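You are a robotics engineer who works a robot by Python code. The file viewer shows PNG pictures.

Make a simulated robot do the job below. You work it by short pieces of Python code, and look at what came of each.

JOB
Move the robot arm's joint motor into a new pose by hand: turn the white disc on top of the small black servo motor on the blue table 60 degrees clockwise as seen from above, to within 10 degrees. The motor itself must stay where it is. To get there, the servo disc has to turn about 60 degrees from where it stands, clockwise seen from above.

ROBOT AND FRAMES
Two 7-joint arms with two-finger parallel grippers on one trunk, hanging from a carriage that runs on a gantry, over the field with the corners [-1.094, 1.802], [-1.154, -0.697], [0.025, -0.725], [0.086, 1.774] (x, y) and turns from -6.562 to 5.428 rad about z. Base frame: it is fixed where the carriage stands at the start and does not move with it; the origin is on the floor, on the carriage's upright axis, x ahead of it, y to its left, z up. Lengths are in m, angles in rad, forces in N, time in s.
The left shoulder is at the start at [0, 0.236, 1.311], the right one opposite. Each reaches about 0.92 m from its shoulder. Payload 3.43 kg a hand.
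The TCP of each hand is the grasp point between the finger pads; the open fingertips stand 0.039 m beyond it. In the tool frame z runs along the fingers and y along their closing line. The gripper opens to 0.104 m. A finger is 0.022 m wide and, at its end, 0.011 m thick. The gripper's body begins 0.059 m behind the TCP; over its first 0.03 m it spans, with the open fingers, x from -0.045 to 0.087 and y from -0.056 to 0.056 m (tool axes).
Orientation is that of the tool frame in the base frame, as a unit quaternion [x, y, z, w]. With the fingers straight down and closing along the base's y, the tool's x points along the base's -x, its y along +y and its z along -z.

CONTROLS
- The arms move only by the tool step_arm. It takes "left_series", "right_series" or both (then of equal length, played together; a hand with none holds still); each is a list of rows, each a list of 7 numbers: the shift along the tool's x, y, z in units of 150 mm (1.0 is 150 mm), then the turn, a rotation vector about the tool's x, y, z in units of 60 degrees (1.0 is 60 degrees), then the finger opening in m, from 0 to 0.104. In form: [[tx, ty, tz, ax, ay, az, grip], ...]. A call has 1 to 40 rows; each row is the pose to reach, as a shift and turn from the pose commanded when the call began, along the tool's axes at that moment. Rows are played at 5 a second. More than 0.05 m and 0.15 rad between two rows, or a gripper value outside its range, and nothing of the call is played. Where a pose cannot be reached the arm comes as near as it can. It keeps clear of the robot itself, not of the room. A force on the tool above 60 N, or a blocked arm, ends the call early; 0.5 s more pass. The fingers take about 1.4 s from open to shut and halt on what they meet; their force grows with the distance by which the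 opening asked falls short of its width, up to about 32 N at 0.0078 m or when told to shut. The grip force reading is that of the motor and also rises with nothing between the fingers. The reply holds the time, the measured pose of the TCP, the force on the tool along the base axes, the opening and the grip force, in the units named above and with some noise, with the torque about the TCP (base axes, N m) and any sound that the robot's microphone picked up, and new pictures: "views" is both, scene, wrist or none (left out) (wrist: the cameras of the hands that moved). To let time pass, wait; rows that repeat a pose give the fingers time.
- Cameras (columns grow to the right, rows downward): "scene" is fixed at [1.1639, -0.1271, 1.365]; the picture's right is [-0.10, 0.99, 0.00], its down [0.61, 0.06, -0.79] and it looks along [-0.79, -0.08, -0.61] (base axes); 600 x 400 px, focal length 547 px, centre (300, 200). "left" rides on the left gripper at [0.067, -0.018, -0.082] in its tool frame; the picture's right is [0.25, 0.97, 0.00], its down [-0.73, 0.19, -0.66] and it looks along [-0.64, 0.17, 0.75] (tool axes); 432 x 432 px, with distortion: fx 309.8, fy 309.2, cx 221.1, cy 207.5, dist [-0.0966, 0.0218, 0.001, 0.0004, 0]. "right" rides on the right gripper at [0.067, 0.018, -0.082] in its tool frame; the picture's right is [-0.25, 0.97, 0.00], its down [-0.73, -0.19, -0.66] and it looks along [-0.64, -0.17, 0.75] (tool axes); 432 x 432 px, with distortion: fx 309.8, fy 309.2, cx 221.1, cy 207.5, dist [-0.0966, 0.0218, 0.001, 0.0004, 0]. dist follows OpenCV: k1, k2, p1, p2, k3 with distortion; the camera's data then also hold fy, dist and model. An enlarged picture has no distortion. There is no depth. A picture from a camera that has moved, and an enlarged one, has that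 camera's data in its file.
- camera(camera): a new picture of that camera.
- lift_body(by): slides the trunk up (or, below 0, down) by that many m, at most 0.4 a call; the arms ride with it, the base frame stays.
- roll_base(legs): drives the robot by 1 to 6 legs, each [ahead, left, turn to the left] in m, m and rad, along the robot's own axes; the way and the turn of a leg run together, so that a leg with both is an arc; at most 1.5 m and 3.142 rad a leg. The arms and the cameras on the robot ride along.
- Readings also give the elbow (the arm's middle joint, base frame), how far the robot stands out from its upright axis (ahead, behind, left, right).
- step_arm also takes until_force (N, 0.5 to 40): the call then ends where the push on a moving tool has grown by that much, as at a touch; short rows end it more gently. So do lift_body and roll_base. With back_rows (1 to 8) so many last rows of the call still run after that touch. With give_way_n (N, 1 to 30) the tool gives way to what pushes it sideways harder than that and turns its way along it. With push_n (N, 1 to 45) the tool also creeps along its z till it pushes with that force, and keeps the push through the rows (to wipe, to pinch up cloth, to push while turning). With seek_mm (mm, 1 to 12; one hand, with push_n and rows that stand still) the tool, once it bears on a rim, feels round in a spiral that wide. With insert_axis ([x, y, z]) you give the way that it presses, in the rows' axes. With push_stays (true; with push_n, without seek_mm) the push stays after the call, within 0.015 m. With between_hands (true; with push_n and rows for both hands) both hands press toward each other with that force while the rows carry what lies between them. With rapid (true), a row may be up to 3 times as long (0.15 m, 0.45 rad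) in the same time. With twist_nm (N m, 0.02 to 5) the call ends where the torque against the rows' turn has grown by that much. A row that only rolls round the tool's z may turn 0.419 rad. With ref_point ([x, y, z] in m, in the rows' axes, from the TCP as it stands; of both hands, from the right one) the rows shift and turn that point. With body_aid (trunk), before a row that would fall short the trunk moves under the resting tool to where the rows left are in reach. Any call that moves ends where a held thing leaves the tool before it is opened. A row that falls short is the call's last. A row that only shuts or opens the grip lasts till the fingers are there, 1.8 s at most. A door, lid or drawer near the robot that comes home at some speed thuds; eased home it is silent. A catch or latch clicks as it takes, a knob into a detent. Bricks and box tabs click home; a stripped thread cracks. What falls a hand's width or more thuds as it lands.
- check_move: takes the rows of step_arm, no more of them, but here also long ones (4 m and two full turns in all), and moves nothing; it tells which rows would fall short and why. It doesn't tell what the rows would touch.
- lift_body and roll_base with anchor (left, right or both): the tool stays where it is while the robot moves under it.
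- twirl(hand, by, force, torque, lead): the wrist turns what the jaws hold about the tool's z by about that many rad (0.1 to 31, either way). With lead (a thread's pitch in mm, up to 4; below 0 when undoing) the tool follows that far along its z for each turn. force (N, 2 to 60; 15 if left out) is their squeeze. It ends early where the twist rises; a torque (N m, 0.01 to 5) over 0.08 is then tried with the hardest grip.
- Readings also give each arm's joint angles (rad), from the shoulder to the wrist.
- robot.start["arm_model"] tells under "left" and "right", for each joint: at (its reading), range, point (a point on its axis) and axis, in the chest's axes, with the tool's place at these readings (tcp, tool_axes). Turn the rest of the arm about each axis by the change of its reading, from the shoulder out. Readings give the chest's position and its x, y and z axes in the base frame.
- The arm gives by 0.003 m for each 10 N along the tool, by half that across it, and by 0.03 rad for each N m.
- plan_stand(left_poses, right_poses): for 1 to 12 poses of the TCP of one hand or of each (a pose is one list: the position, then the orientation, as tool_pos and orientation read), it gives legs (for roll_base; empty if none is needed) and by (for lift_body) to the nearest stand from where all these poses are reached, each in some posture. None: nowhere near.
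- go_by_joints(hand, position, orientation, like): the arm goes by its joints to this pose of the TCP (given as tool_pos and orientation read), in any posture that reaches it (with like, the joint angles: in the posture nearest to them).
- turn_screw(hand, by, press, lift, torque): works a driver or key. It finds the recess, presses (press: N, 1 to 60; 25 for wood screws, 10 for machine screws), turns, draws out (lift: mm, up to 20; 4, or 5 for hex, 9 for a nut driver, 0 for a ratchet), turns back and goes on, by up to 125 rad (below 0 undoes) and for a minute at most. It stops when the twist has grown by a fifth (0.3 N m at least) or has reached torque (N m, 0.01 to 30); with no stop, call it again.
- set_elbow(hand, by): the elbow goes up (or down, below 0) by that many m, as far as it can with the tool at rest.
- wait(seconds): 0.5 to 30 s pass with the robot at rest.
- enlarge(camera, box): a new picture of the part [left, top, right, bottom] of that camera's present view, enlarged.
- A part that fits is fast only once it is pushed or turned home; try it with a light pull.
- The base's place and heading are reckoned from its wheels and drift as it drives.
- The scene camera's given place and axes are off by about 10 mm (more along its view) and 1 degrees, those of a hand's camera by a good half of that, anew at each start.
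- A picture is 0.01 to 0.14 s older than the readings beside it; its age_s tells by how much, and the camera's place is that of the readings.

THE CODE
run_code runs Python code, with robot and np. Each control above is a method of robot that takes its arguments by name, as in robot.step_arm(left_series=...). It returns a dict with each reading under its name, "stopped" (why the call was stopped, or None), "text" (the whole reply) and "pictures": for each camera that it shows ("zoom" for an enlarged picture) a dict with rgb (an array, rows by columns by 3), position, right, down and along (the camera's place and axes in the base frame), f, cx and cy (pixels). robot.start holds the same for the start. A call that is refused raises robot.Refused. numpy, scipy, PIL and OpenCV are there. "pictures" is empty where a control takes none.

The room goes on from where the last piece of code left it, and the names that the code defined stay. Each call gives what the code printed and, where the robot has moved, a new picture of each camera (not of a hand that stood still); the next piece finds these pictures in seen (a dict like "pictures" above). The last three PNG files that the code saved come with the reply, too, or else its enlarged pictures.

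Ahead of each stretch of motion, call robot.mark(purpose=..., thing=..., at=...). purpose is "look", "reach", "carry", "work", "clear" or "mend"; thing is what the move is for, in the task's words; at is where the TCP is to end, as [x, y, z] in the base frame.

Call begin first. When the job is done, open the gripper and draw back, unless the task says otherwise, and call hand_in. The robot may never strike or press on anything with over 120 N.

Request:
begin()

```text
The code runs in /workdir/runs/start0.
time: 0.0
left_tool_pos: [0.3291, 0.0067, 1.0495]
left_orientation: [-0.001, 1.0, 0.0, 0.0]
left_contact_force: [-0.2, -0.2, -1.1]
left_ft_torque: [0.0, 0.0, 0.01]
left_finger_gap: 0.1038
left_grip_force: 0.0
left_joint angles: [-0.607, -0.702, 1.66, 1.087, 1.239, -2.801, 1.848]
left_elbow: [0.0394, 0.2069, 1.1246]
right_tool_pos: [0.3678, -0.3022, 1.0308]
right_orientation: [0.0, 1.0, 0.0, 0.0]
right_contact_force: [-0.1, 0.4, -0.5]
right_ft_torque: [0.01, 0.0, -0.01]
right_finger_gap: 0.1038
right_grip_force: 0.0
right_joint angles: [0.178, -0.773, 1.515, 1.318, 1.847, 2.861, 1.67]
right_elbow: [0.0239, -0.2419, 1.1012]
trunk travel left (down, up): [-0.324, 0.316]
robot x, y, heading: [0.0022, 0.0024, 0.004]
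stands out: [0.42, 0.193, 0.38, 0.368]
chest position: [-0.0002, -0.0007, 1.3115]
chest axes: [[1.0, 0.0, 0.0], [0.0, 1.0, 0.0], [0.0, 0.0, 1.0]]
at 0 s; pictures: scene, right, left
```

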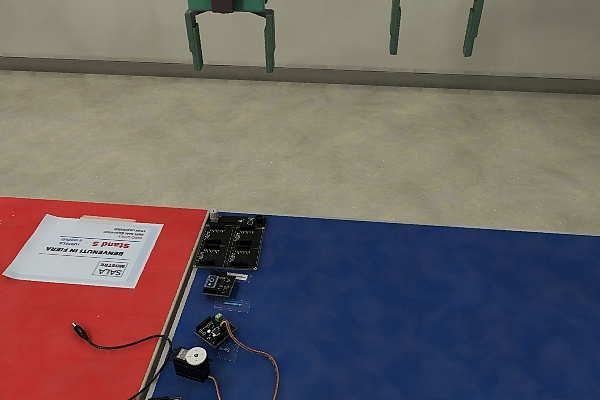

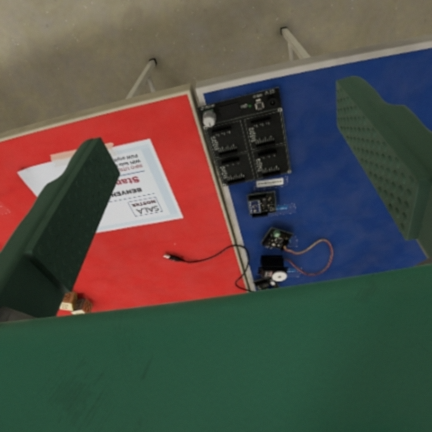

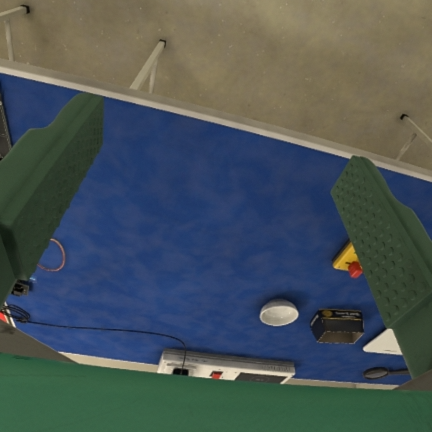

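```python
from PIL import Image
print(robot.start.keys())
for k,v in robot.start['pictures'].items():
    print(k,{a:b for a,b in v.items() if a!='rgb'})
r=robot.enlarge(camera='scene',box=[150,320,250,400]); z1=r['pictures']['zoom']
print({a:b for a,b in z1.items() if a!='rgb'}, z1['rgb'].shape)
Image.fromarray(z1['rgb']).save('z1.png')
r=robot.enlarge(camera='right',box=[235,225,315,305]); z2=r['pictures']['zoom']
print({a:b for a,b in z2.items() if a!='rgb'}, z2['rgb'].shape)
Image.fromarray(z2['rgb']).save('z2.png')
r=robot.enlarge(camera='left',box=[0,230,100,330]); z3=r['pictures']['zoom']
Image.fromarray(z3['rgb']).save('z3.png')
print(robot.start['arm_model'])
```

```text
dict_keys(['stopped', 'text', 'time', 'left_tool_pos', 'left_orientation', 'left_contact_force', 'left_ft_torque', 'left_finger_gap', 'left_grip_force', 'left_joint angles', 'left_elbow', 'right_tool_pos', 'right_orientation', 'right_contact_force', 'right_ft_torque', 'right_finger_gap', 'right_grip_force', 'right_joint angles', 'right_elbow', 'trunk travel left (down, up)', 'robot x, y, heading', 'stands out', 'chest position', 'chest axes', 'pictures', 'arm_model'])
scene {'position': array([ 1.1639, -0.1271,  1.365 ]), 'right': array([-0.1029,  0.9947,  0.    ]), 'down': array([ 0.6085,  0.063 , -0.791 ]), 'along': array([-0.7868, -0.0814, -0.6118]), 'f': 547.2, 'cx': 300.0, 'cy': 200.0, 'age_s': 0.116}
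right {'position': array([ 0.3022, -0.2839,  1.1123]), 'right': array([0.2517, 0.9678, 0.001 ]), 'down': array([ 0.7302, -0.1906,  0.6561]), 'along': array([ 0.6352, -0.1644, -0.7547]), 'f': 309.8, 'cx': 221.1, 'cy': 207.5, 'fy': 309.2, 'dist': array([-0.0966,  0.0218,  0.001 ,  0.0004,  0.    ]), 'model': 'radial', 'age_s': 0.047}
left {'position': array([ 0.2614, -0.0105,  1.1303]), 'right': array([-0.2532,  0.9674,  0.0028]), 'down': array([0.7306, 0.1893, 0.6561]), 'along': array([ 0.6342,  0.1681, -0.7546]), 'f': 309.8, 'cx': 221.1, 'cy': 207.5, 'fy': 309.2, 'dist': array([-0.0966,  0.0218,  0.001 ,  0.0004,  0.    ]), 'model': 'radial', 'age_s': 0.027}
{'position': array([ 1.1639, -0.1271,  1.365 ]), 'right': array([-0.1029,  0.9947,  0.    ]), 'down': array([ 0.6085,  0.063 , -0.791 ]), 'along': array([-0.7868, -0.0814, -0.6118]), 'f': 2736.2, 'cx': 800.0, 'cy': -600.0, 'age_s': 0.116} (400, 600, 3)
{'position': array([ 0.3022, -0.2839,  1.1123]), 'right': array([0.2517, 0.9678, 0.001 ]), 'down': array([ 0.7302, -0.1906,  0.6561]), 'along': array([ 0.6352, -0.1644, -0.7547]), 'f': 1635.8, 'cx': -73.2, 'cy': -92.8, 'age_s': 0.047} (432, 432, 3)
{'left': {'at': [-0.60807, -0.70197, 1.65998, 1.08717, 1.23953, -2.80143, 1.84761], 'range': [[-1.8675, 1.8675], [-1.15192, 2.16421], [-0.45379, 1.65806], [0.03491, 2.56563], [-2.86234, 2.86234], [-2.86234, 2.86234], [-3.00197, 3.00197]], 'point': [[0.0, 0.2359, 0.1028], [0.0, 0.2359, 0.0], [-0.0857, 0.2956, -0.1234], [0.0406, 0.2077, -0.1858], [0.1426, 0.1366, -0.1641], [0.3296, 0.0065, -0.0471], [0.3296, 0.0065, -0.1171]], 'axis': [[0.0, 0.0, 1.0], [-0.5713, -0.8207, 0.0], [-0.5713, -0.8207, 0.0], [-0.5713, -0.8207, 0.0], [-0.7301, 0.5082, -0.4567], [-0.8331, 0.2367, 0.5], [-0.0004, -0.0005, 1.0]], 'slides': [False, False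, False, False, False, False, False], 'tcp': [0.3297, 0.0066, -0.2616], 'tool_axes': [[-1.0, 0.0003, -0.0004], [0.0003, 1.0, 0.0005], [0.0004, 0.0005, -1.0]]}, 'right': {'at': [0.1775, -0.77283, 1.51529, 1.3179, 1.84726, 2.86007, 1.66976], 'range': [[-1.8675, 1.8675], [-1.15192, 2.16421], [-0.45379, 1.65806], [0.03491, 2.56563], [-2.86234, 2.86234], [-2.86234, 2.86234], [-3.00197, 3.00197]], 'point': [[0.0, -0.2359, 0.1028], [0.0, -0.2359, 0.0], [-0.1111, -0.216, -0.1157], [0.0237, -0.2402, -0.2095], [0.1457, -0.262, -0.186], [0.3682, -0.3019, -0.0655], [0.3682, -0.3019, -0.1355]], 'axis': [[0.0, 0.0, -1.0], [-0.1765, -0.9843, 0.0], [-0.1765, -0.9843, 0.0], [-0.1765, -0.9843, 0.0], [0.8687, -0.1558, 0.4702], [0.8618, 0.0856, -0.5], [0.0002, 0.0003, -1.0]], 'slides': [False, False, False, False, False, False, False], 'tcp': [0.3682, -0.3019, -0.28], 'tool_axes': [[-1.0, 0.0001, -0.0002], [0.0001, 1.0, 0.0003], [0.0002, 0.0003, -1.0]]}}
at 0 s; pictures: z1.png, z2.png, z3.png
```

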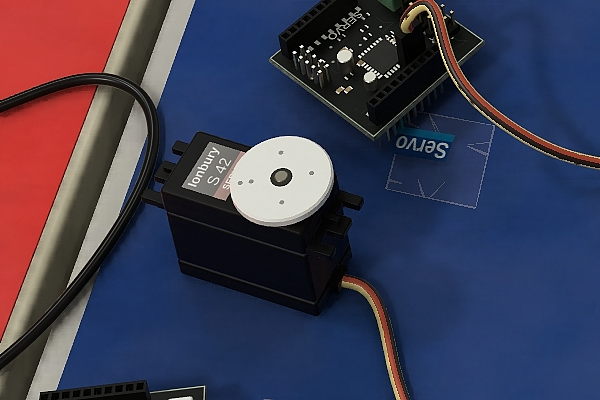

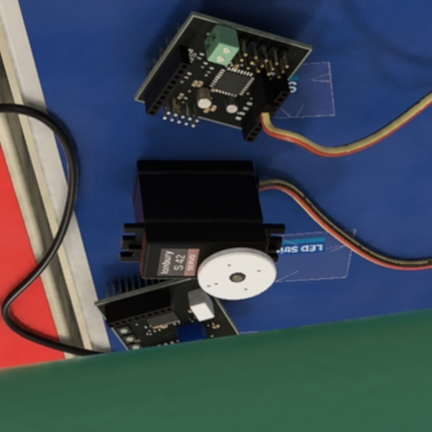

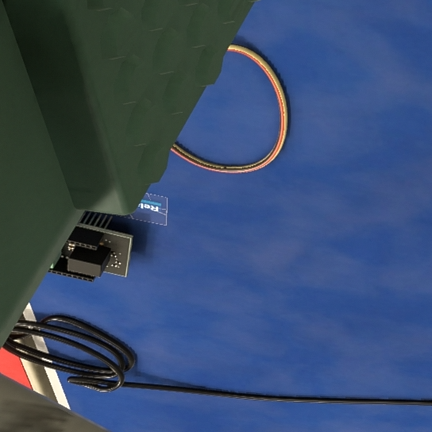

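```python
import cv2
def ray(p,u,v):
    if 'dist' in p and p.get('dist') is not None:
        K=np.array([[p['f'],0,p['cx']],[0,p['fy'],p['cy']],[0,0,1]])
        x,y=cv2.undistortPoints(np.array([[[u,v]]],float),K,np.array(p['dist']))[0,0]
    else:
        x=(u-p['cx'])/p['f']; y=(v-p['cy'])/p['f']
    d=np.array(p['along'])+x*np.array(p['right'])+y*np.array(p['down'])
    return np.array(p['position']),d/np.linalg.norm(d)
def tri(rays):
    A=np.zeros((3,3));b=np.zeros(3)
    for o,d in rays:
        M=np.eye(3)-np.outer(d,d);A+=M;b+=M@o
    X=np.linalg.solve(A,b)
    return X,[np.linalg.norm(np.cross(X-o,d)) for o,d in rays]
def onz(p,u,v,z):
    o,d=ray(p,u,v); return o+d*(z-o[2])/d[2]
def proj(p,X):
    d=np.array(X)-p['position']; x=d@p['right']/(d@p['along']); y=d@p['down']/(d@p['along'])
    if p.get('dist') is not None:
        k1,k2,p1,p2,k3=p['dist'];r2=x*x+y*y;s=1+k1*r2+k2*r2*r2
        x,y=x*s+2*p1*x*y+p2*(r2+2*x*x),y*s+p1*(r2+2*y*y)+2*p2*x*y
    return np.array([p['cx']+p['f']*x,p['cy']+p.get('fy',p['f'])*y])
print(tri([ray(z1,281,177),ray(z2,237,277)]))
r=robot.enlarge(camera='scene',box=[165,335,225,390]); s0=r['pictures']['zoom']
print({a:b for a,b in s0.items() if a!='rgb'}, s0['rgb'].shape)
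def up(p,name,k=2,gam=0.6):
    a=(255*(p['rgb']/255.)**gam).astype(np.uint8)
    Image.fromarray(a).resize((a.shape[1]*k,a.shape[0]*k),Image.LANCZOS).save(name)
up(s0,'s0.png')
r=robot.enlarge(camera='right',box=[250,245,295,290]); r0=r['pictures']['zoom']
print({a:b for a,b in r0.items() if a!='rgb'}, r0['rgb'].shape)
up(r0,'r0.png')
r=robot.enlarge(camera='scene',box=[120,200,330,400]); s1=r['pictures']['zoom']
up(s1,'s1.png',2,0.8)
```

```text
(array([ 0.75480417, -0.29861073,  0.78934242]), [np.float64(0.0019858657928521714), np.float64(0.0019858657928520907)])
{'position': array([ 1.1639, -0.1271,  1.365 ]), 'right': array([-0.1029,  0.9947,  0.    ]), 'down': array([ 0.6085,  0.063 , -0.791 ]), 'along': array([-0.7868, -0.0814, -0.6118]), 'f': 3980.0, 'cx': 1063.6, 'cy': -981.8, 'age_s': 0.116} (400, 600, 3)
{'position': array([ 0.3022, -0.2839,  1.1123]), 'right': array([0.2517, 0.9678, 0.001 ]), 'down': array([ 0.7302, -0.1906,  0.6561]), 'along': array([ 0.6352, -0.1644, -0.7547]), 'f': 2910.9, 'cx': -271.4, 'cy': -353.9, 'age_s': 0.047} (432, 432, 3)
at 0 s; pictures: s0.png, r0.png, s1.png
```

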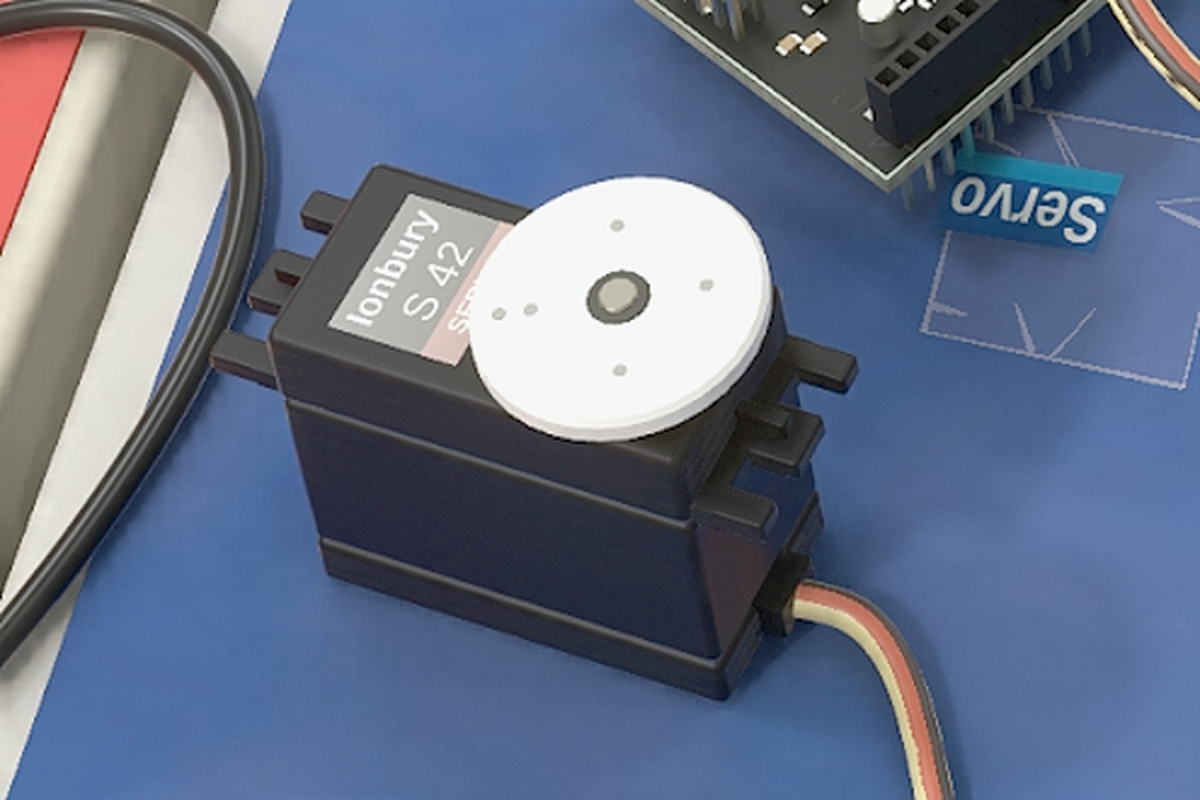

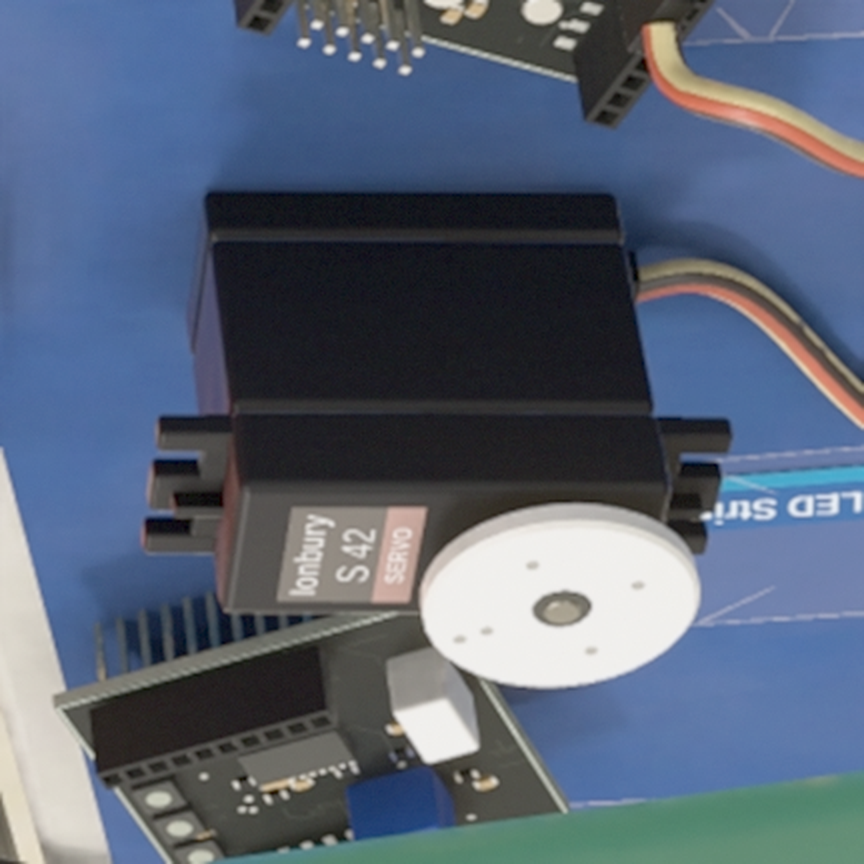

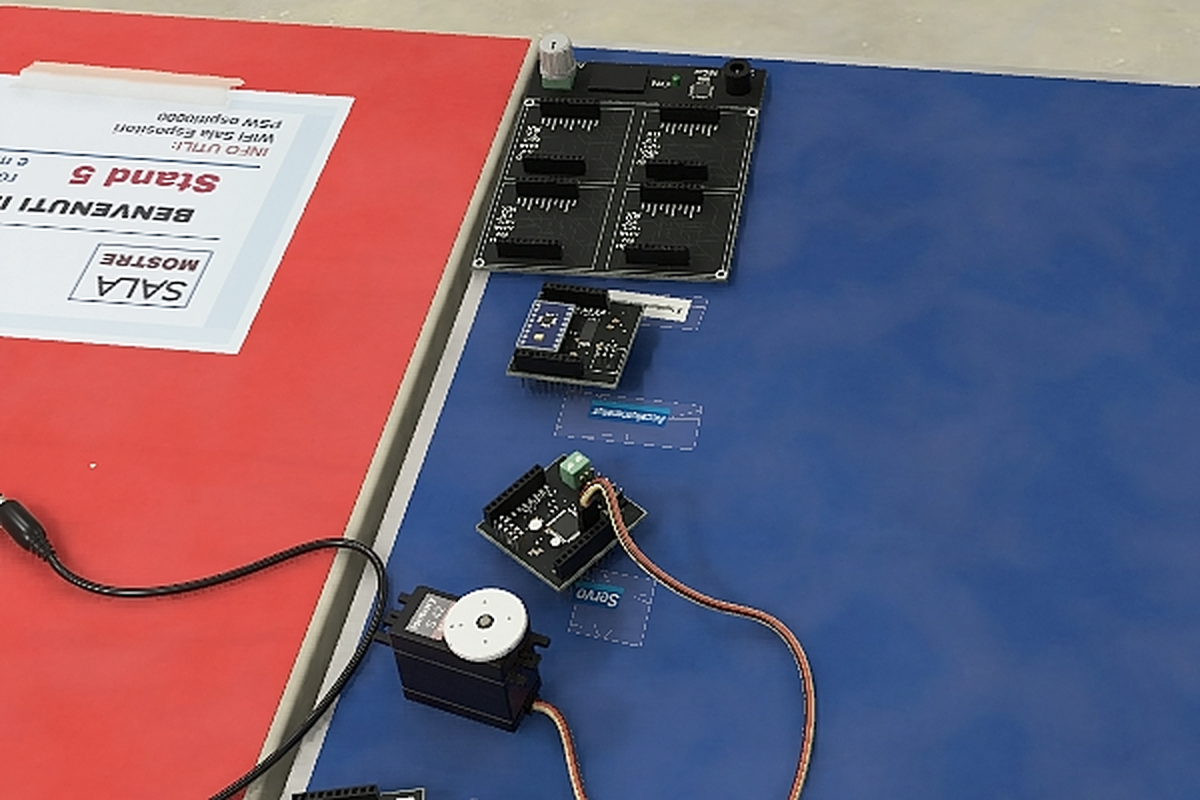

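```python
np.set_printoptions(precision=4,suppress=True)
h=lambda u,v:((u-0.5)/2,(v-0.5)/2)
pairs={'c':((618,297),(562,608)),'ptr':((498,314),(460,639)),'h1':((530,309),(487,631)),'h2':((617,225),(532,565)),'h3':((706,285),(638,585)),'h4':((619,370),(591,650)),
'top_far_-y':((378,166),(240,484)),'top_near_-y':((271,338),(224,612)),'tab1':((303,205),(160,430)),'tab3':((213,350),(145,535)),'tabR':((858,357),(730,430))}
P={}
for k,(a,b) in pairs.items():
    P[k],e=tri([ray(s0,*h(*a)),ray(r0,*h(*b))]);print(k,P[k],e[0])
zc=P['h1'][2]
for p,idx in((s0,0),(r0,1)):
    Q={k:onz(p,*h(*v[idx]),zc) for k,v in pairs.items()}
    d=Q['ptr']-Q['h3'];d2=Q['h4']-Q['h2'];print(np.degrees(np.arctan2(d[1],d[0])),np.linalg.norm(d),np.degrees(np.arctan2(d2[1],d2[0])),np.linalg.norm(d2))
print('dia',np.linalg.norm(onz(s0,*h(469,325),zc)-onz(s0,*h(769,275),zc)),np.linalg.norm(onz(r0,*h(421,607),zc)-onz(r0,*h(699,600),zc)))
zt=P['top_near_-y'][2]
for uv in[(378,166),(271,338),(688,468),(778,290)]: print(onz(s0,*h(*uv),zt))
for uv in[(240,484),(224,612),(668,484)]: print(onz(r0,*h(*uv),zt))
for z in (0.735,0.74,0.745,0.75):
    print(z,onz(s0,*h(327,575),z),onz(s0,*h(724,700),z),onz(r0,*h(207,193),z),onz(r0,*h(616,196),z))
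r=robot.camera(camera='right'); up(r['pictures']['right'],'r_all.png',3,0.9)
r=robot.camera(camera='left'); up(r['pictures']['left'],'l_all.png',3,0.9)
r=robot.enlarge(camera='scene',box=[150,0,510,120]); g0=r['pictures']['zoom'];up(g0,'g0.png',2,0.8)
```

```text
c [ 0.7547 -0.2986  0.7893] 0.0020094943419359376
ptr [ 0.7574 -0.3084  0.7891] 0.0021006799603097794
h1 [ 0.7567 -0.3058  0.7892] 0.0020740924054957924
h2 [ 0.7475 -0.3005  0.7894] 0.0020870784874210627
h3 [ 0.7528 -0.2914  0.7894] 0.0019436279393827412
h4 [ 0.762  -0.2968  0.7892] 0.001918213203437488
top_far_-y [ 0.7385 -0.3251  0.7824] 0.002243719977214137
top_near_-y [ 0.7572 -0.3296  0.7824] 0.00203913588137931
tab1 [ 0.7383 -0.3324  0.7753] 0.0028649877395276967
tab3 [ 0.7539 -0.3363  0.775 ] 0.0025896942531511992
tabR [ 0.7495 -0.2803  0.7764] 0.0017095416753156454
-74.39250172692788 0.017783935597574154 15.086058706909592 0.015186795540403017
-76.56843643214286 0.017338009066908036 14.018424180020032 0.014621766340299418
dia 0.02568734093545826 0.02532391586914356
[ 0.7383 -0.3275  0.7824]
[ 0.757  -0.3317  0.7824]
[ 0.7663 -0.2924  0.7824]
[ 0.7476 -0.289   0.7824]
[ 0.7375 -0.3229  0.7824]
[ 0.7563 -0.3276  0.7824]
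[ 0.7474 -0.2851  0.7824]
0.735 [ 0.7486 -0.3359  0.735 ] [ 0.7577 -0.2965  0.735 ] [ 0.7531 -0.3239  0.735 ] [ 0.7638 -0.2847  0.735 ]
0.74 [ 0.7519 -0.3342  0.74  ] [ 0.7609 -0.2952  0.74  ] [ 0.7471 -0.3234  0.74  ] [ 0.7577 -0.2847  0.74  ]
0.745 [ 0.7552 -0.3326  0.745 ] [ 0.7642 -0.2939  0.745 ] [ 0.7412 -0.3229  0.745 ] [ 0.7516 -0.2847  0.745 ]
0.75 [ 0.7585 -0.3309  0.75  ] [ 0.7674 -0.2925  0.75  ] [ 0.7352 -0.3224  0.75  ] [ 0.7455 -0.2847  0.75  ]
at 0 s; pictures: r_all.png, l_all.png, g0.png
```

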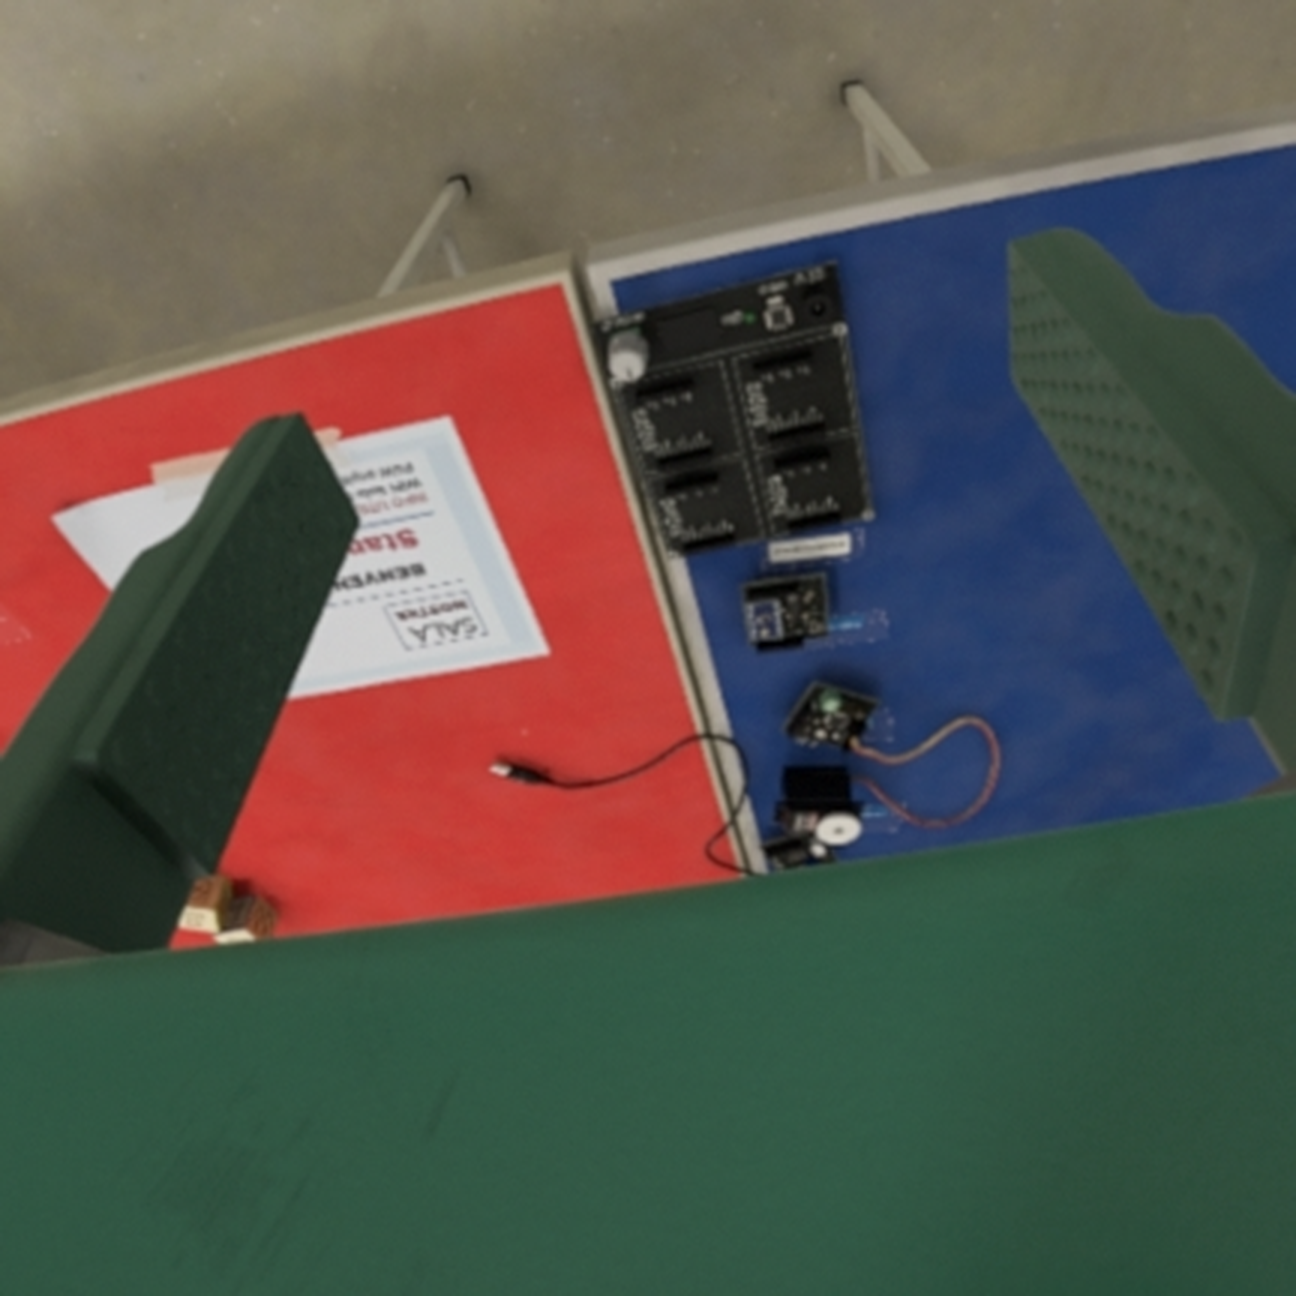

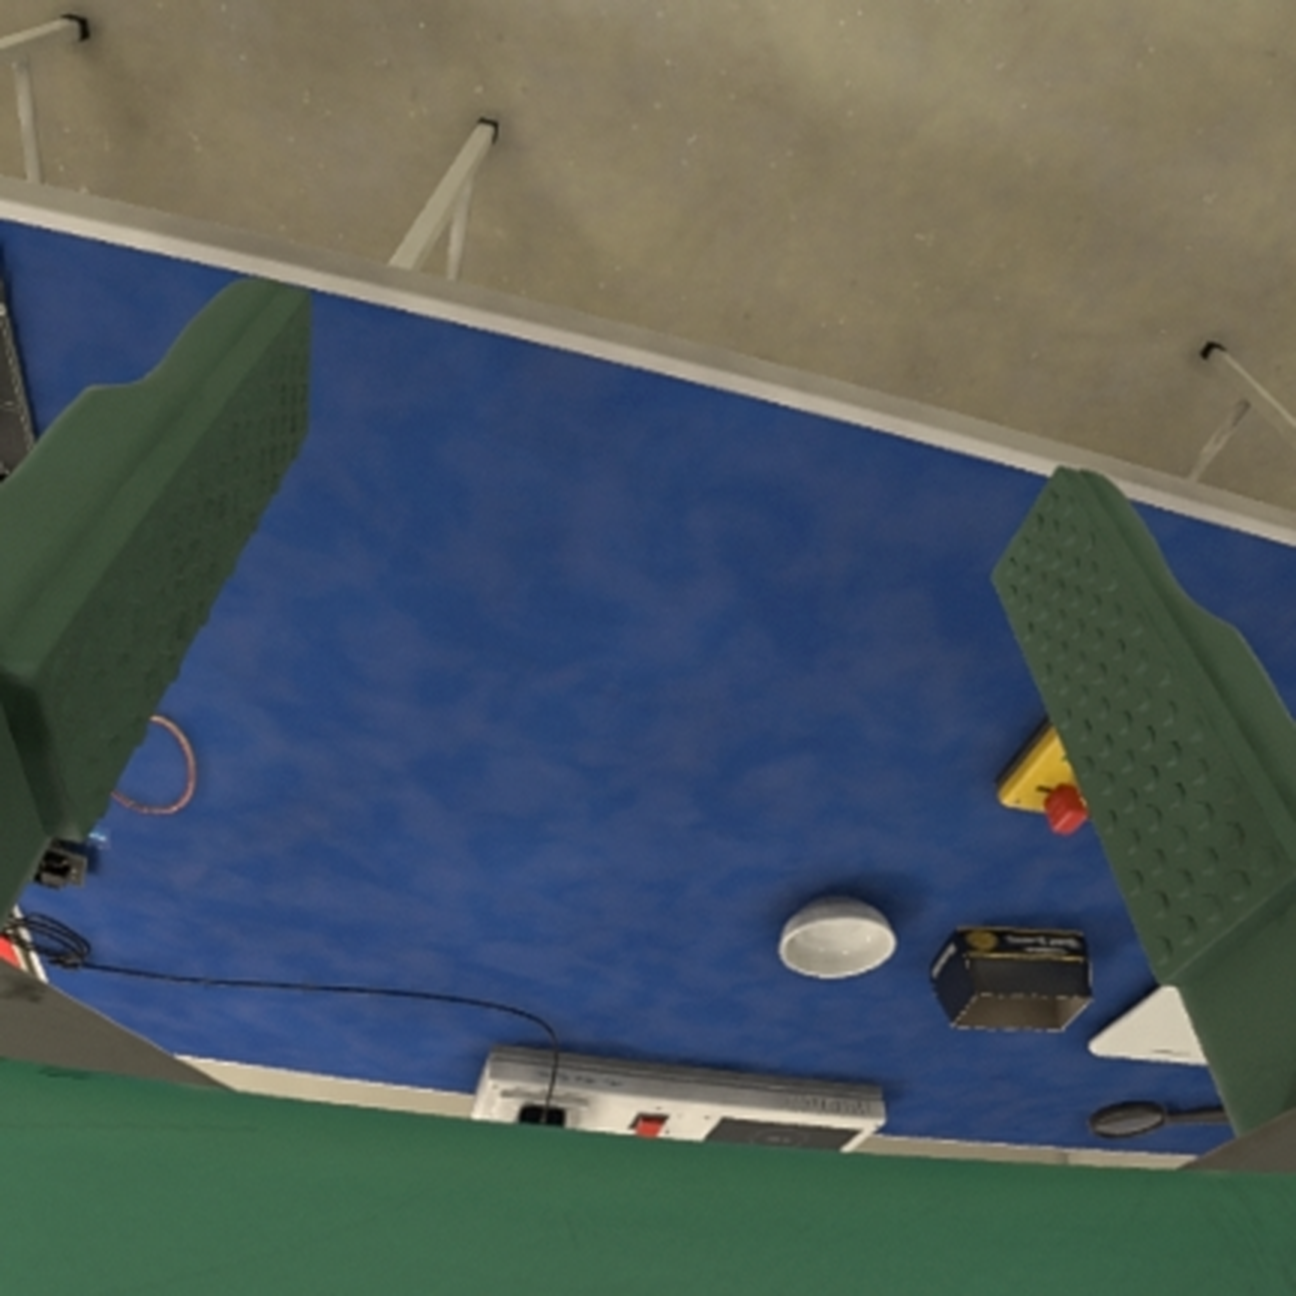

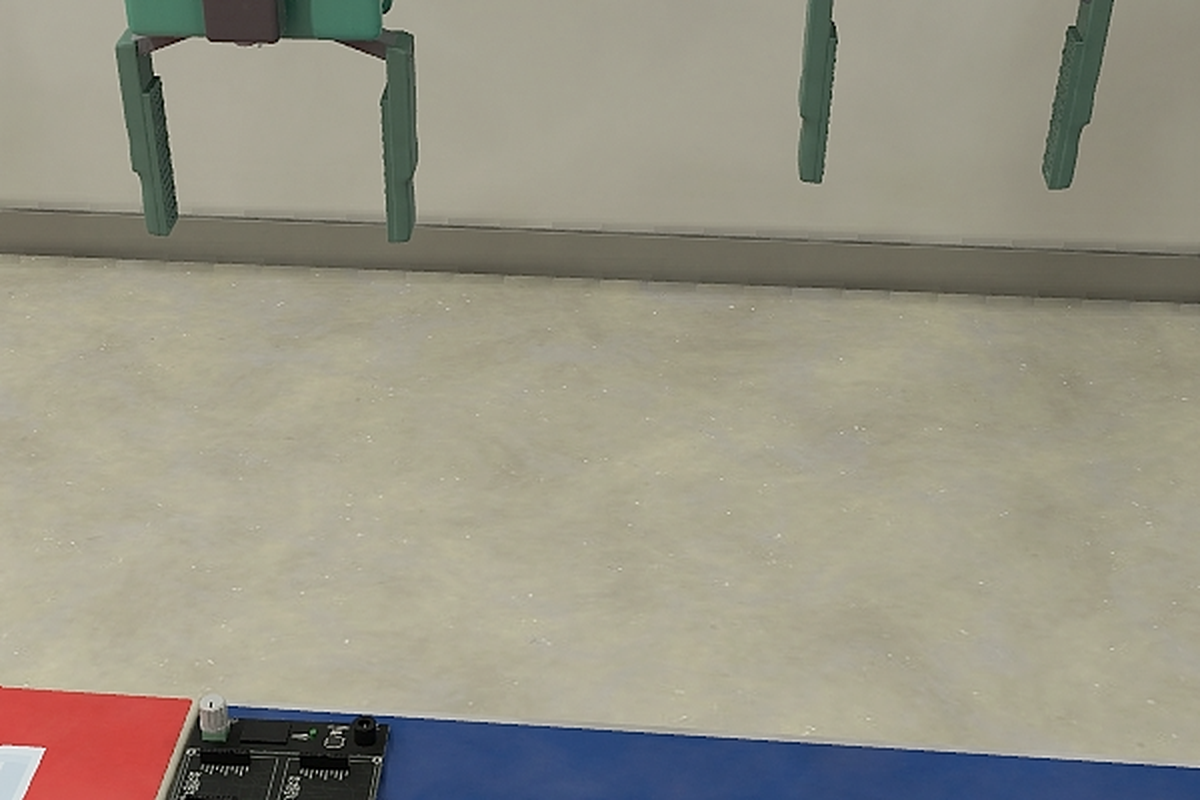

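```python
from scipy.spatial.transform import Rotation as Rot, Slerp
from scipy.optimize import least_squares
pr=robot.start['pictures']['right']
print('edge',onz(pr,200,87,0.7475),onz(pr,420,43,0.7475))
C=np.array([0.7547,-0.2980,0.7893]); ang=np.radians(76.3)
a=np.array([np.cos(ang),np.sin(ang),0]); n=np.array([np.sin(ang),-np.cos(ang),0]); Z=np.array([0,0,1.])
def Rhold(th,camup=True):
    z=a*np.cos(th)-Z*np.sin(th); x=a*np.sin(th)+Z*np.cos(th)
    if not camup: x=-x
    return np.column_stack([x,np.cross(z,x),z])
def Rdown(psi):
    x=np.array([np.cos(psi),np.sin(psi),0]); return np.column_stack([x,np.cross(-Z,x),-Z])
pose=lambda p,R:[float(v) for v in list(p)+list(Rot.from_matrix(R).as_quat())]
for camup,th in((True,25),(False,45)):
    Rh=Rhold(np.radians(th),camup); tip=C-a*0.016; tip[2]=0.764; ph=tip-Rh[:,2]*0.045
    for psis in((106,46),(180,120),(150,90),(210,150)):
        try:
            r=robot.plan_stand(left_poses=[pose(C+Z*0.04,Rdown(np.radians(p))) for p in psis],right_poses=[pose(ph,Rh)])
            print(camup,psis,r['text'])
        except robot.Refused as e: print(e)
AM=robot.start['arm_model']
def fk(side,q,pts=False):
    m=AM[side];R=np.eye(3);t=np.zeros(3);out=[]
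    for i in range(7):
        ax=np.array(m['axis'][i]);ax/=np.linalg.norm(ax);p=np.array(m['point'][i])
        out.append(R@p+t)
        Ri=Rot.from_rotvec(ax*(q[i]-m['at'][i])).as_matrix()
        t=t+R@(p-Ri@p);R=R@Ri
    T=R@np.array(m['tcp'])+t;RR=R@np.array(m['tool_axes']).T
    return (T,RR,np.array(out)) if pts else (T,RR)
m=AM['left'];best=0
for q3 in np.linspace(*m['range'][2],30):
    for q4 in np.linspace(*m['range'][3],30):
        q=list(m['at']);q[2]=q3;q[3]=q4
        o=fk('left',q,True)[2];d=np.linalg.norm(o[5]-o[1])
        if d>best:best=d;bq=(q3,q4)
print(best,bq)
```

```text
edge [ 0.4203 -0.34    0.7475] [ 0.4291 -0.0874  0.7475]
True (106, 46) legs: None
by: None
True (180, 120) legs: None
by: None
True (150, 90) legs: None
by: None
True (210, 150) legs: None
by: None
False (106, 46) legs: None
by: None
False (180, 120) legs: None
by: None
False (150, 90) legs: None
by: None
False (210, 150) legs: None
by: None
0.7060837887135766 (np.float64(-0.2353227586206897), np.float64(0.29670862068965514))
at 0 s; pictures: scene
```

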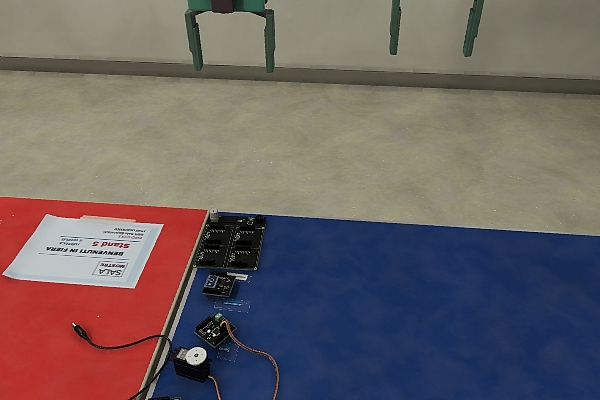

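```python
r=robot.plan_stand(right_poses=[pose(C+Z*dz,Rdown(np.radians(p))) for p in (210,150) for dz in (0.03,0.12)])
print(r['text'])
def ik(side,p,R,base,zc,q0):
    Rb=Rot.from_euler('z',base[2]).as_matrix();pc=Rb.T@(p-np.array([base[0],base[1],zc]));Rc=Rb.T@R
    lo,hi=np.array(AM[side]['range']).T
    def f(q):
        T,RR=fk(side,q);return np.r_[T-pc,0.3*Rot.from_matrix(RR@Rc.T).as_rotvec(),1e-3*(q-q0)]
    s=least_squares(f,np.clip(q0,lo+1e-4,hi-1e-4),bounds=(lo,hi));o=fk(side,s.x,True)[2]
    return s.x,np.linalg.norm(s.fun[:6]),np.linalg.norm(o[5]-o[1])
for base,zc in(((0.02,-0.2,np.radians(40)),1.311),((0.02,-0.18,np.radians(30)),1.19)):
    q=np.array(AM['right']['at']);T,R0=fk('right',q);Rb=Rot.from_euler('z',base[2]).as_matrix()
    p0=Rb@T+[base[0],base[1],zc];print('start',p0)
    for s in np.linspace(0.2,1,5):
        q,e,d=ik('right',p0+(C+Z*0.1-p0)*s,Rdown(np.pi+base[2]*(1-s)+s*np.radians(30)),base,zc,q)
    print(q,e,d)
    for p in (210,180,150):
        q,e,d=ik('right',C+Z*0.035,Rdown(np.radians(p)),base,zc,q);print(p,q,e,d)
# two hands with a leaning turning hand, for comparison
for tilt in (15,25,35):
  for th in (25,35):
    Rh=Rhold(np.radians(th)); tip=C-a*0.016; tip[2]=0.764; ph=tip-Rh[:,2]*0.04
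    L=[]
    for p in (185,125):
        R=Rdown(np.radians(p))@Rot.from_euler('y',-np.radians(tilt)).as_matrix();L.append(pose(C-R[:,2]*0.036,R))
    print(tilt,th,R[:,2],robot.plan_stand(left_poses=L,right_poses=[pose(ph,Rh)])['text'])
```

```text
legs: [[0.0386, -0.0489, 0.0], [0.0, 0.0, 1.047]]
by: -0.1
start [ 0.4961 -0.1946  1.031 ]
[0.5571 0.353  0.6179 0.712  2.4389 2.0746 2.0564] 4.2275357873402295e-06 0.6242919265390467
210 [0.5571 0.4142 0.4701 0.6513 2.55   1.8617 2.1675] 2.7314692032301264e-06 0.6487686082271462
180 [0.5572 0.4252 0.4324 0.6866 2.5442 1.8736 2.6853] 2.4255467299480945e-06 0.648792590089653
150 [ 0.5822  0.6785 -0.2273  1.2105  2.448   2.0904  3.002 ] 0.031662621593152494 0.6386245979317569
start [ 0.4898 -0.2574  0.91  ]
[0.3845 0.5571 0.6814 0.613  2.2663 2.3507 1.8818] 4.859010479591328e-06 0.6287000452742924
210 [0.3845 0.5456 0.5601 0.633  2.3886 2.1611 2.0042] 2.1779882606210593e-06 0.6408558211539446
180 [0.3845 0.5604 0.5067 0.6848 2.3759 2.1821 2.5151] 2.523293166273999e-06 0.6408800873522987
150 [0.3846 0.6198 0.3266 0.8415 2.3393 2.2408 3.002 ] 1.0251887563568225e-05 0.6408926381008274
15 25 [ 0.1485 -0.212  -0.9659] legs: None
by: None
15 35 [ 0.1485 -0.212  -0.9659] legs: None
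by: None
25 25 [ 0.2424 -0.3462 -0.9063] legs: None
by: None
25 35 [ 0.2424 -0.3462 -0.9063] legs: None
by: None
35 25 [ 0.329  -0.4698 -0.8192] legs: None
by: None
35 35 [ 0.329  -0.4698 -0.8192] legs: None
by: None
at 0 s; pictures: scene
```

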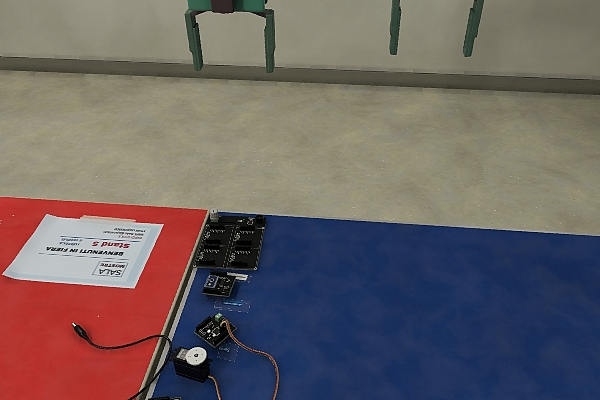

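```python
base=(0.02,-0.22,np.radians(45));zc=1.22
q=np.array(AM['right']['at']);T,R0=fk('right',q);Rb=Rot.from_euler('z',base[2]).as_matrix();p0=Rb@T+[base[0],base[1],zc]
for s in np.linspace(0.2,1,5): q,e,d=ik('right',p0+(C+Z*0.1-p0)*s,Rdown(np.radians(225+5*s)),base,zc,q)
ok=True
for p in (230,200,170,160):
    q,e,d=ik('right',C+Z*0.035,Rdown(np.radians(p)),base,zc,q);print(p,q,e,d);ok&=e<1e-3
if ok:
    th=base[2];v=Rot.from_euler('z',-th/2).as_matrix()[:2,:2]@np.array(base[:2])/(2*np.sin(th/2)/th)
    robot.mark(purpose='reach',thing='white disc on the servo motor',at=[float(x) for x in p0])
    r=robot.roll_base(legs=[[float(v[0]),float(v[1]),float(th)]]);print(r['text'])
    rA=robot.camera(camera='right')['pictures']['right']
    if r['stopped'] is None:
        r=robot.lift_body(by=-0.09);print(r['text'])
    last=r
```

```text
230 [0.6302 0.2495 0.7718 0.7225 2.3837 2.1692 1.6663] 2.1430533403019304e-06 0.6026696302564236
200 [0.6302 0.2666 0.7153 0.7766 2.3695 2.1925 2.1758] 2.509372419825561e-06 0.6026959620435743
170 [0.6302 0.2849 0.6589 0.8281 2.356  2.2143 2.6858] 2.550233677498933e-06 0.6027166332671846
160 [0.6303 0.2914 0.6396 0.8451 2.3516 2.2214 2.8559] 8.557434309627009e-07 0.602721621087093
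time: 2.5
left_tool_pos: [0.2503, 0.0137, 1.0499]
left_orientation: [-0.376, 0.927, -0.001, 0.0]
left_contact_force: [0.7, 0.7, -0.3]
left_ft_torque: [-0.01, 0.02, -0.01]
left_finger_gap: 0.1038
left_grip_force: 0.0
left_joint angles: [-0.607, -0.702, 1.66, 1.087, 1.239, -2.801, 1.848]
left_elbow: [-0.1008, -0.0439, 1.1261]
right_tool_pos: [0.4923, -0.1809, 1.0314]
right_orientation: [-0.376, 0.926, 0.001, 0.001]
right_contact_force: [-0.2, -0.5, 0.0]
right_ft_torque: [-0.02, 0.0, -0.01]
right_finger_gap: 0.1038
right_grip_force: 0.1
right_joint angles: [0.178, -0.773, 1.515, 1.318, 1.847, 2.861, 1.67]
right_elbow: [0.2008, -0.378, 1.1026]
trunk travel left (down, up): [-0.324, 0.316]
robot x, y, heading: [0.0197, -0.2196, 0.769]
stands out: [0.42, 0.193, 0.381, 0.368]
chest position: [0.018, -0.2217, 1.3105]
chest axes: [[0.7172, 0.6969, 0.0002], [-0.6969, 0.7172, 0.0002], [0.0, -0.0003, 1.0]]
time: 4.2
left_tool_pos: [0.2504, 0.013, 0.9595]
left_orientation: [-0.376, 0.927, -0.001, 0.0]
left_contact_force: [1.2, 0.2, -0.5]
left_ft_torque: [-0.02, 0.0, 0.04]
left_finger_gap: 0.1038
left_grip_force: 0.0
left_joint angles: [-0.609, -0.691, 1.63, 1.105, 1.243, -2.805, 1.85]
left_elbow: [-0.0971, -0.0459, 1.0338]
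right_tool_pos: [0.4924, -0.1821, 0.941]
right_orientation: [-0.376, 0.926, 0.001, 0.001]
right_contact_force: [0.4, 0.9, -0.6]
right_ft_torque: [0.01, 0.0, 0.01]
right_finger_gap: 0.1038
right_grip_force: 0.1
right_joint angles: [0.178, -0.754, 1.48, 1.337, 1.838, 2.869, 1.662]
right_elbow: [0.2056, -0.3778, 1.0103]
trunk travel left (down, up): [-0.234, 0.406]
robot x, y, heading: [0.0198, -0.2199, 0.769]
stands out: [0.42, 0.191, 0.379, 0.368]
chest position: [0.0175, -0.2212, 1.2261]
chest axes: [[0.7169, 0.6971, 0.0], [-0.6971, 0.7169, 0.0], [0.0, 0.0, 1.0]]
at 4 s; pictures: scene, right, left
```

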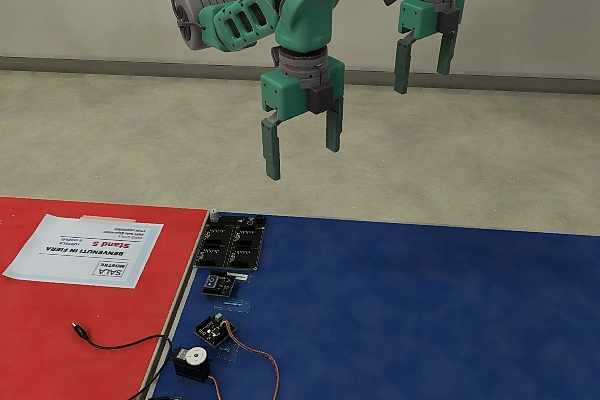

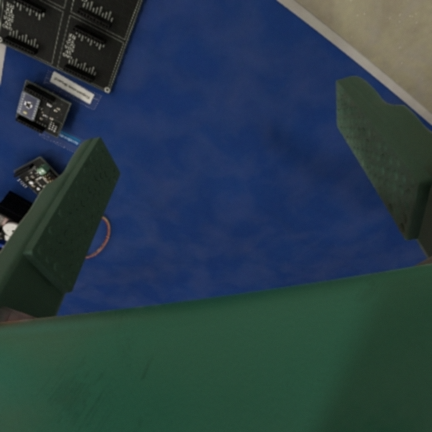

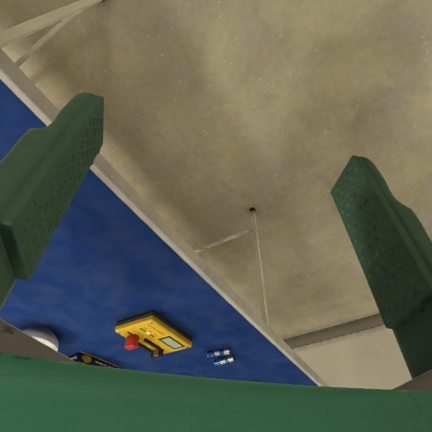

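```python
g1=robot.enlarge(camera='scene',box=[245,110,365,190])['pictures']['zoom']; st1=last
f1=robot.camera(camera='right')['pictures']['right']
def cur(r): return np.array(r['right_tool_pos']),Rot.from_quat(r['right_orientation']).as_matrix()
def rows_to(r,path):
    p0,R0=cur(r);out=[]
    for p,R,g in path:
        out.append([float(x) for x in np.r_[R0.T@(p-p0)/0.15,Rot.from_matrix(R0.T@R).as_rotvec()/np.radians(60),g]])
    return out
p0,R0=cur(last);R1=Rdown(np.radians(226));p1=C+Z*0.082
sl=Slerp([0,1],Rot.from_matrix([R0,R1]));N=11;path=[]
for i in range(1,N+1):
    t=i/N;s=3*t*t-2*t**3;p=p0+(p1-p0)*s;p[2]=p0[2]+(p1[2]-p0[2])*s**2
    path.append((p,sl(s).as_matrix(),0.104+(0.044-0.104)*min(1,t*1.3)))
rows=rows_to(last,path);c=robot.check_move(right_series=rows);print(c['text'])
```

```text
every row is in reach
at 4 s; pictures: scene, 032_zoom.png
```

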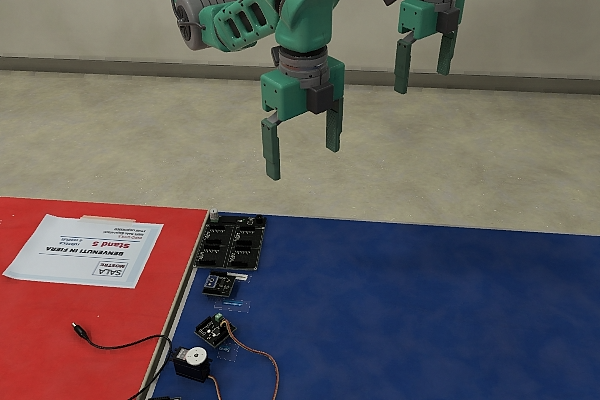

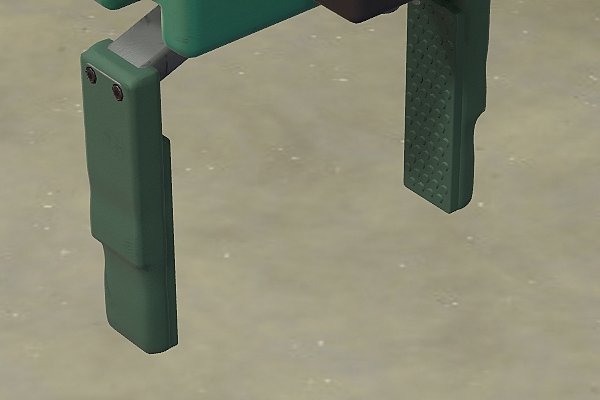

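```python
robot.mark(purpose='reach',thing='white disc on the servo motor',at=[float(x) for x in p1])
last=robot.step_arm(right_series=rows);print(last['text']);st2=last
f2=robot.camera(camera='right')['pictures']['right'];up(f2,'f2.png',3,0.8)
g2=robot.enlarge(camera='scene',box=[130,290,250,390])['pictures']['zoom'];up(g2,'g2.png',2,0.7)
```

```text
time: 6.7
left_tool_pos: [0.2504, 0.013, 0.9592]
left_orientation: [-0.376, 0.927, -0.001, 0.0]
left_contact_force: [-0.2, -0.2, 0.0]
left_ft_torque: [0.01, -0.01, -0.03]
left_finger_gap: 0.1038
left_grip_force: 0.0
left_joint angles: [-0.609, -0.691, 1.63, 1.107, 1.241, -2.803, 1.85]
left_elbow: [-0.0966, -0.0467, 1.0382]
right_tool_pos: [0.7559, -0.2983, 0.8713]
right_orientation: [-0.388, 0.922, 0.0, -0.001]
right_contact_force: [0.5, 0.1, 0.5]
right_ft_torque: [-0.05, 0.01, 0.02]
right_finger_gap: 0.0443
right_grip_force: 0.1
right_joint angles: [0.609, 0.262, 0.906, 0.625, 2.328, 2.253, 1.693]
right_elbow: [0.3851, -0.3585, 1.0424]
right joints allow a turn about the tool's z of: [1.396, -4.712]
trunk travel left (down, up): [-0.238, 0.402]
robot x, y, heading: [0.0198, -0.2199, 0.769]
stands out: [0.53, 0.174, 0.379, 0.627]
chest position: [0.0175, -0.2212, 1.226]
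chest axes: [[0.7169, 0.6971, 0.0], [-0.6971, 0.7169, 0.0], [0.0, 0.0, 1.0]]
at 7 s; pictures: scene, right, f2.png, g2.png
```

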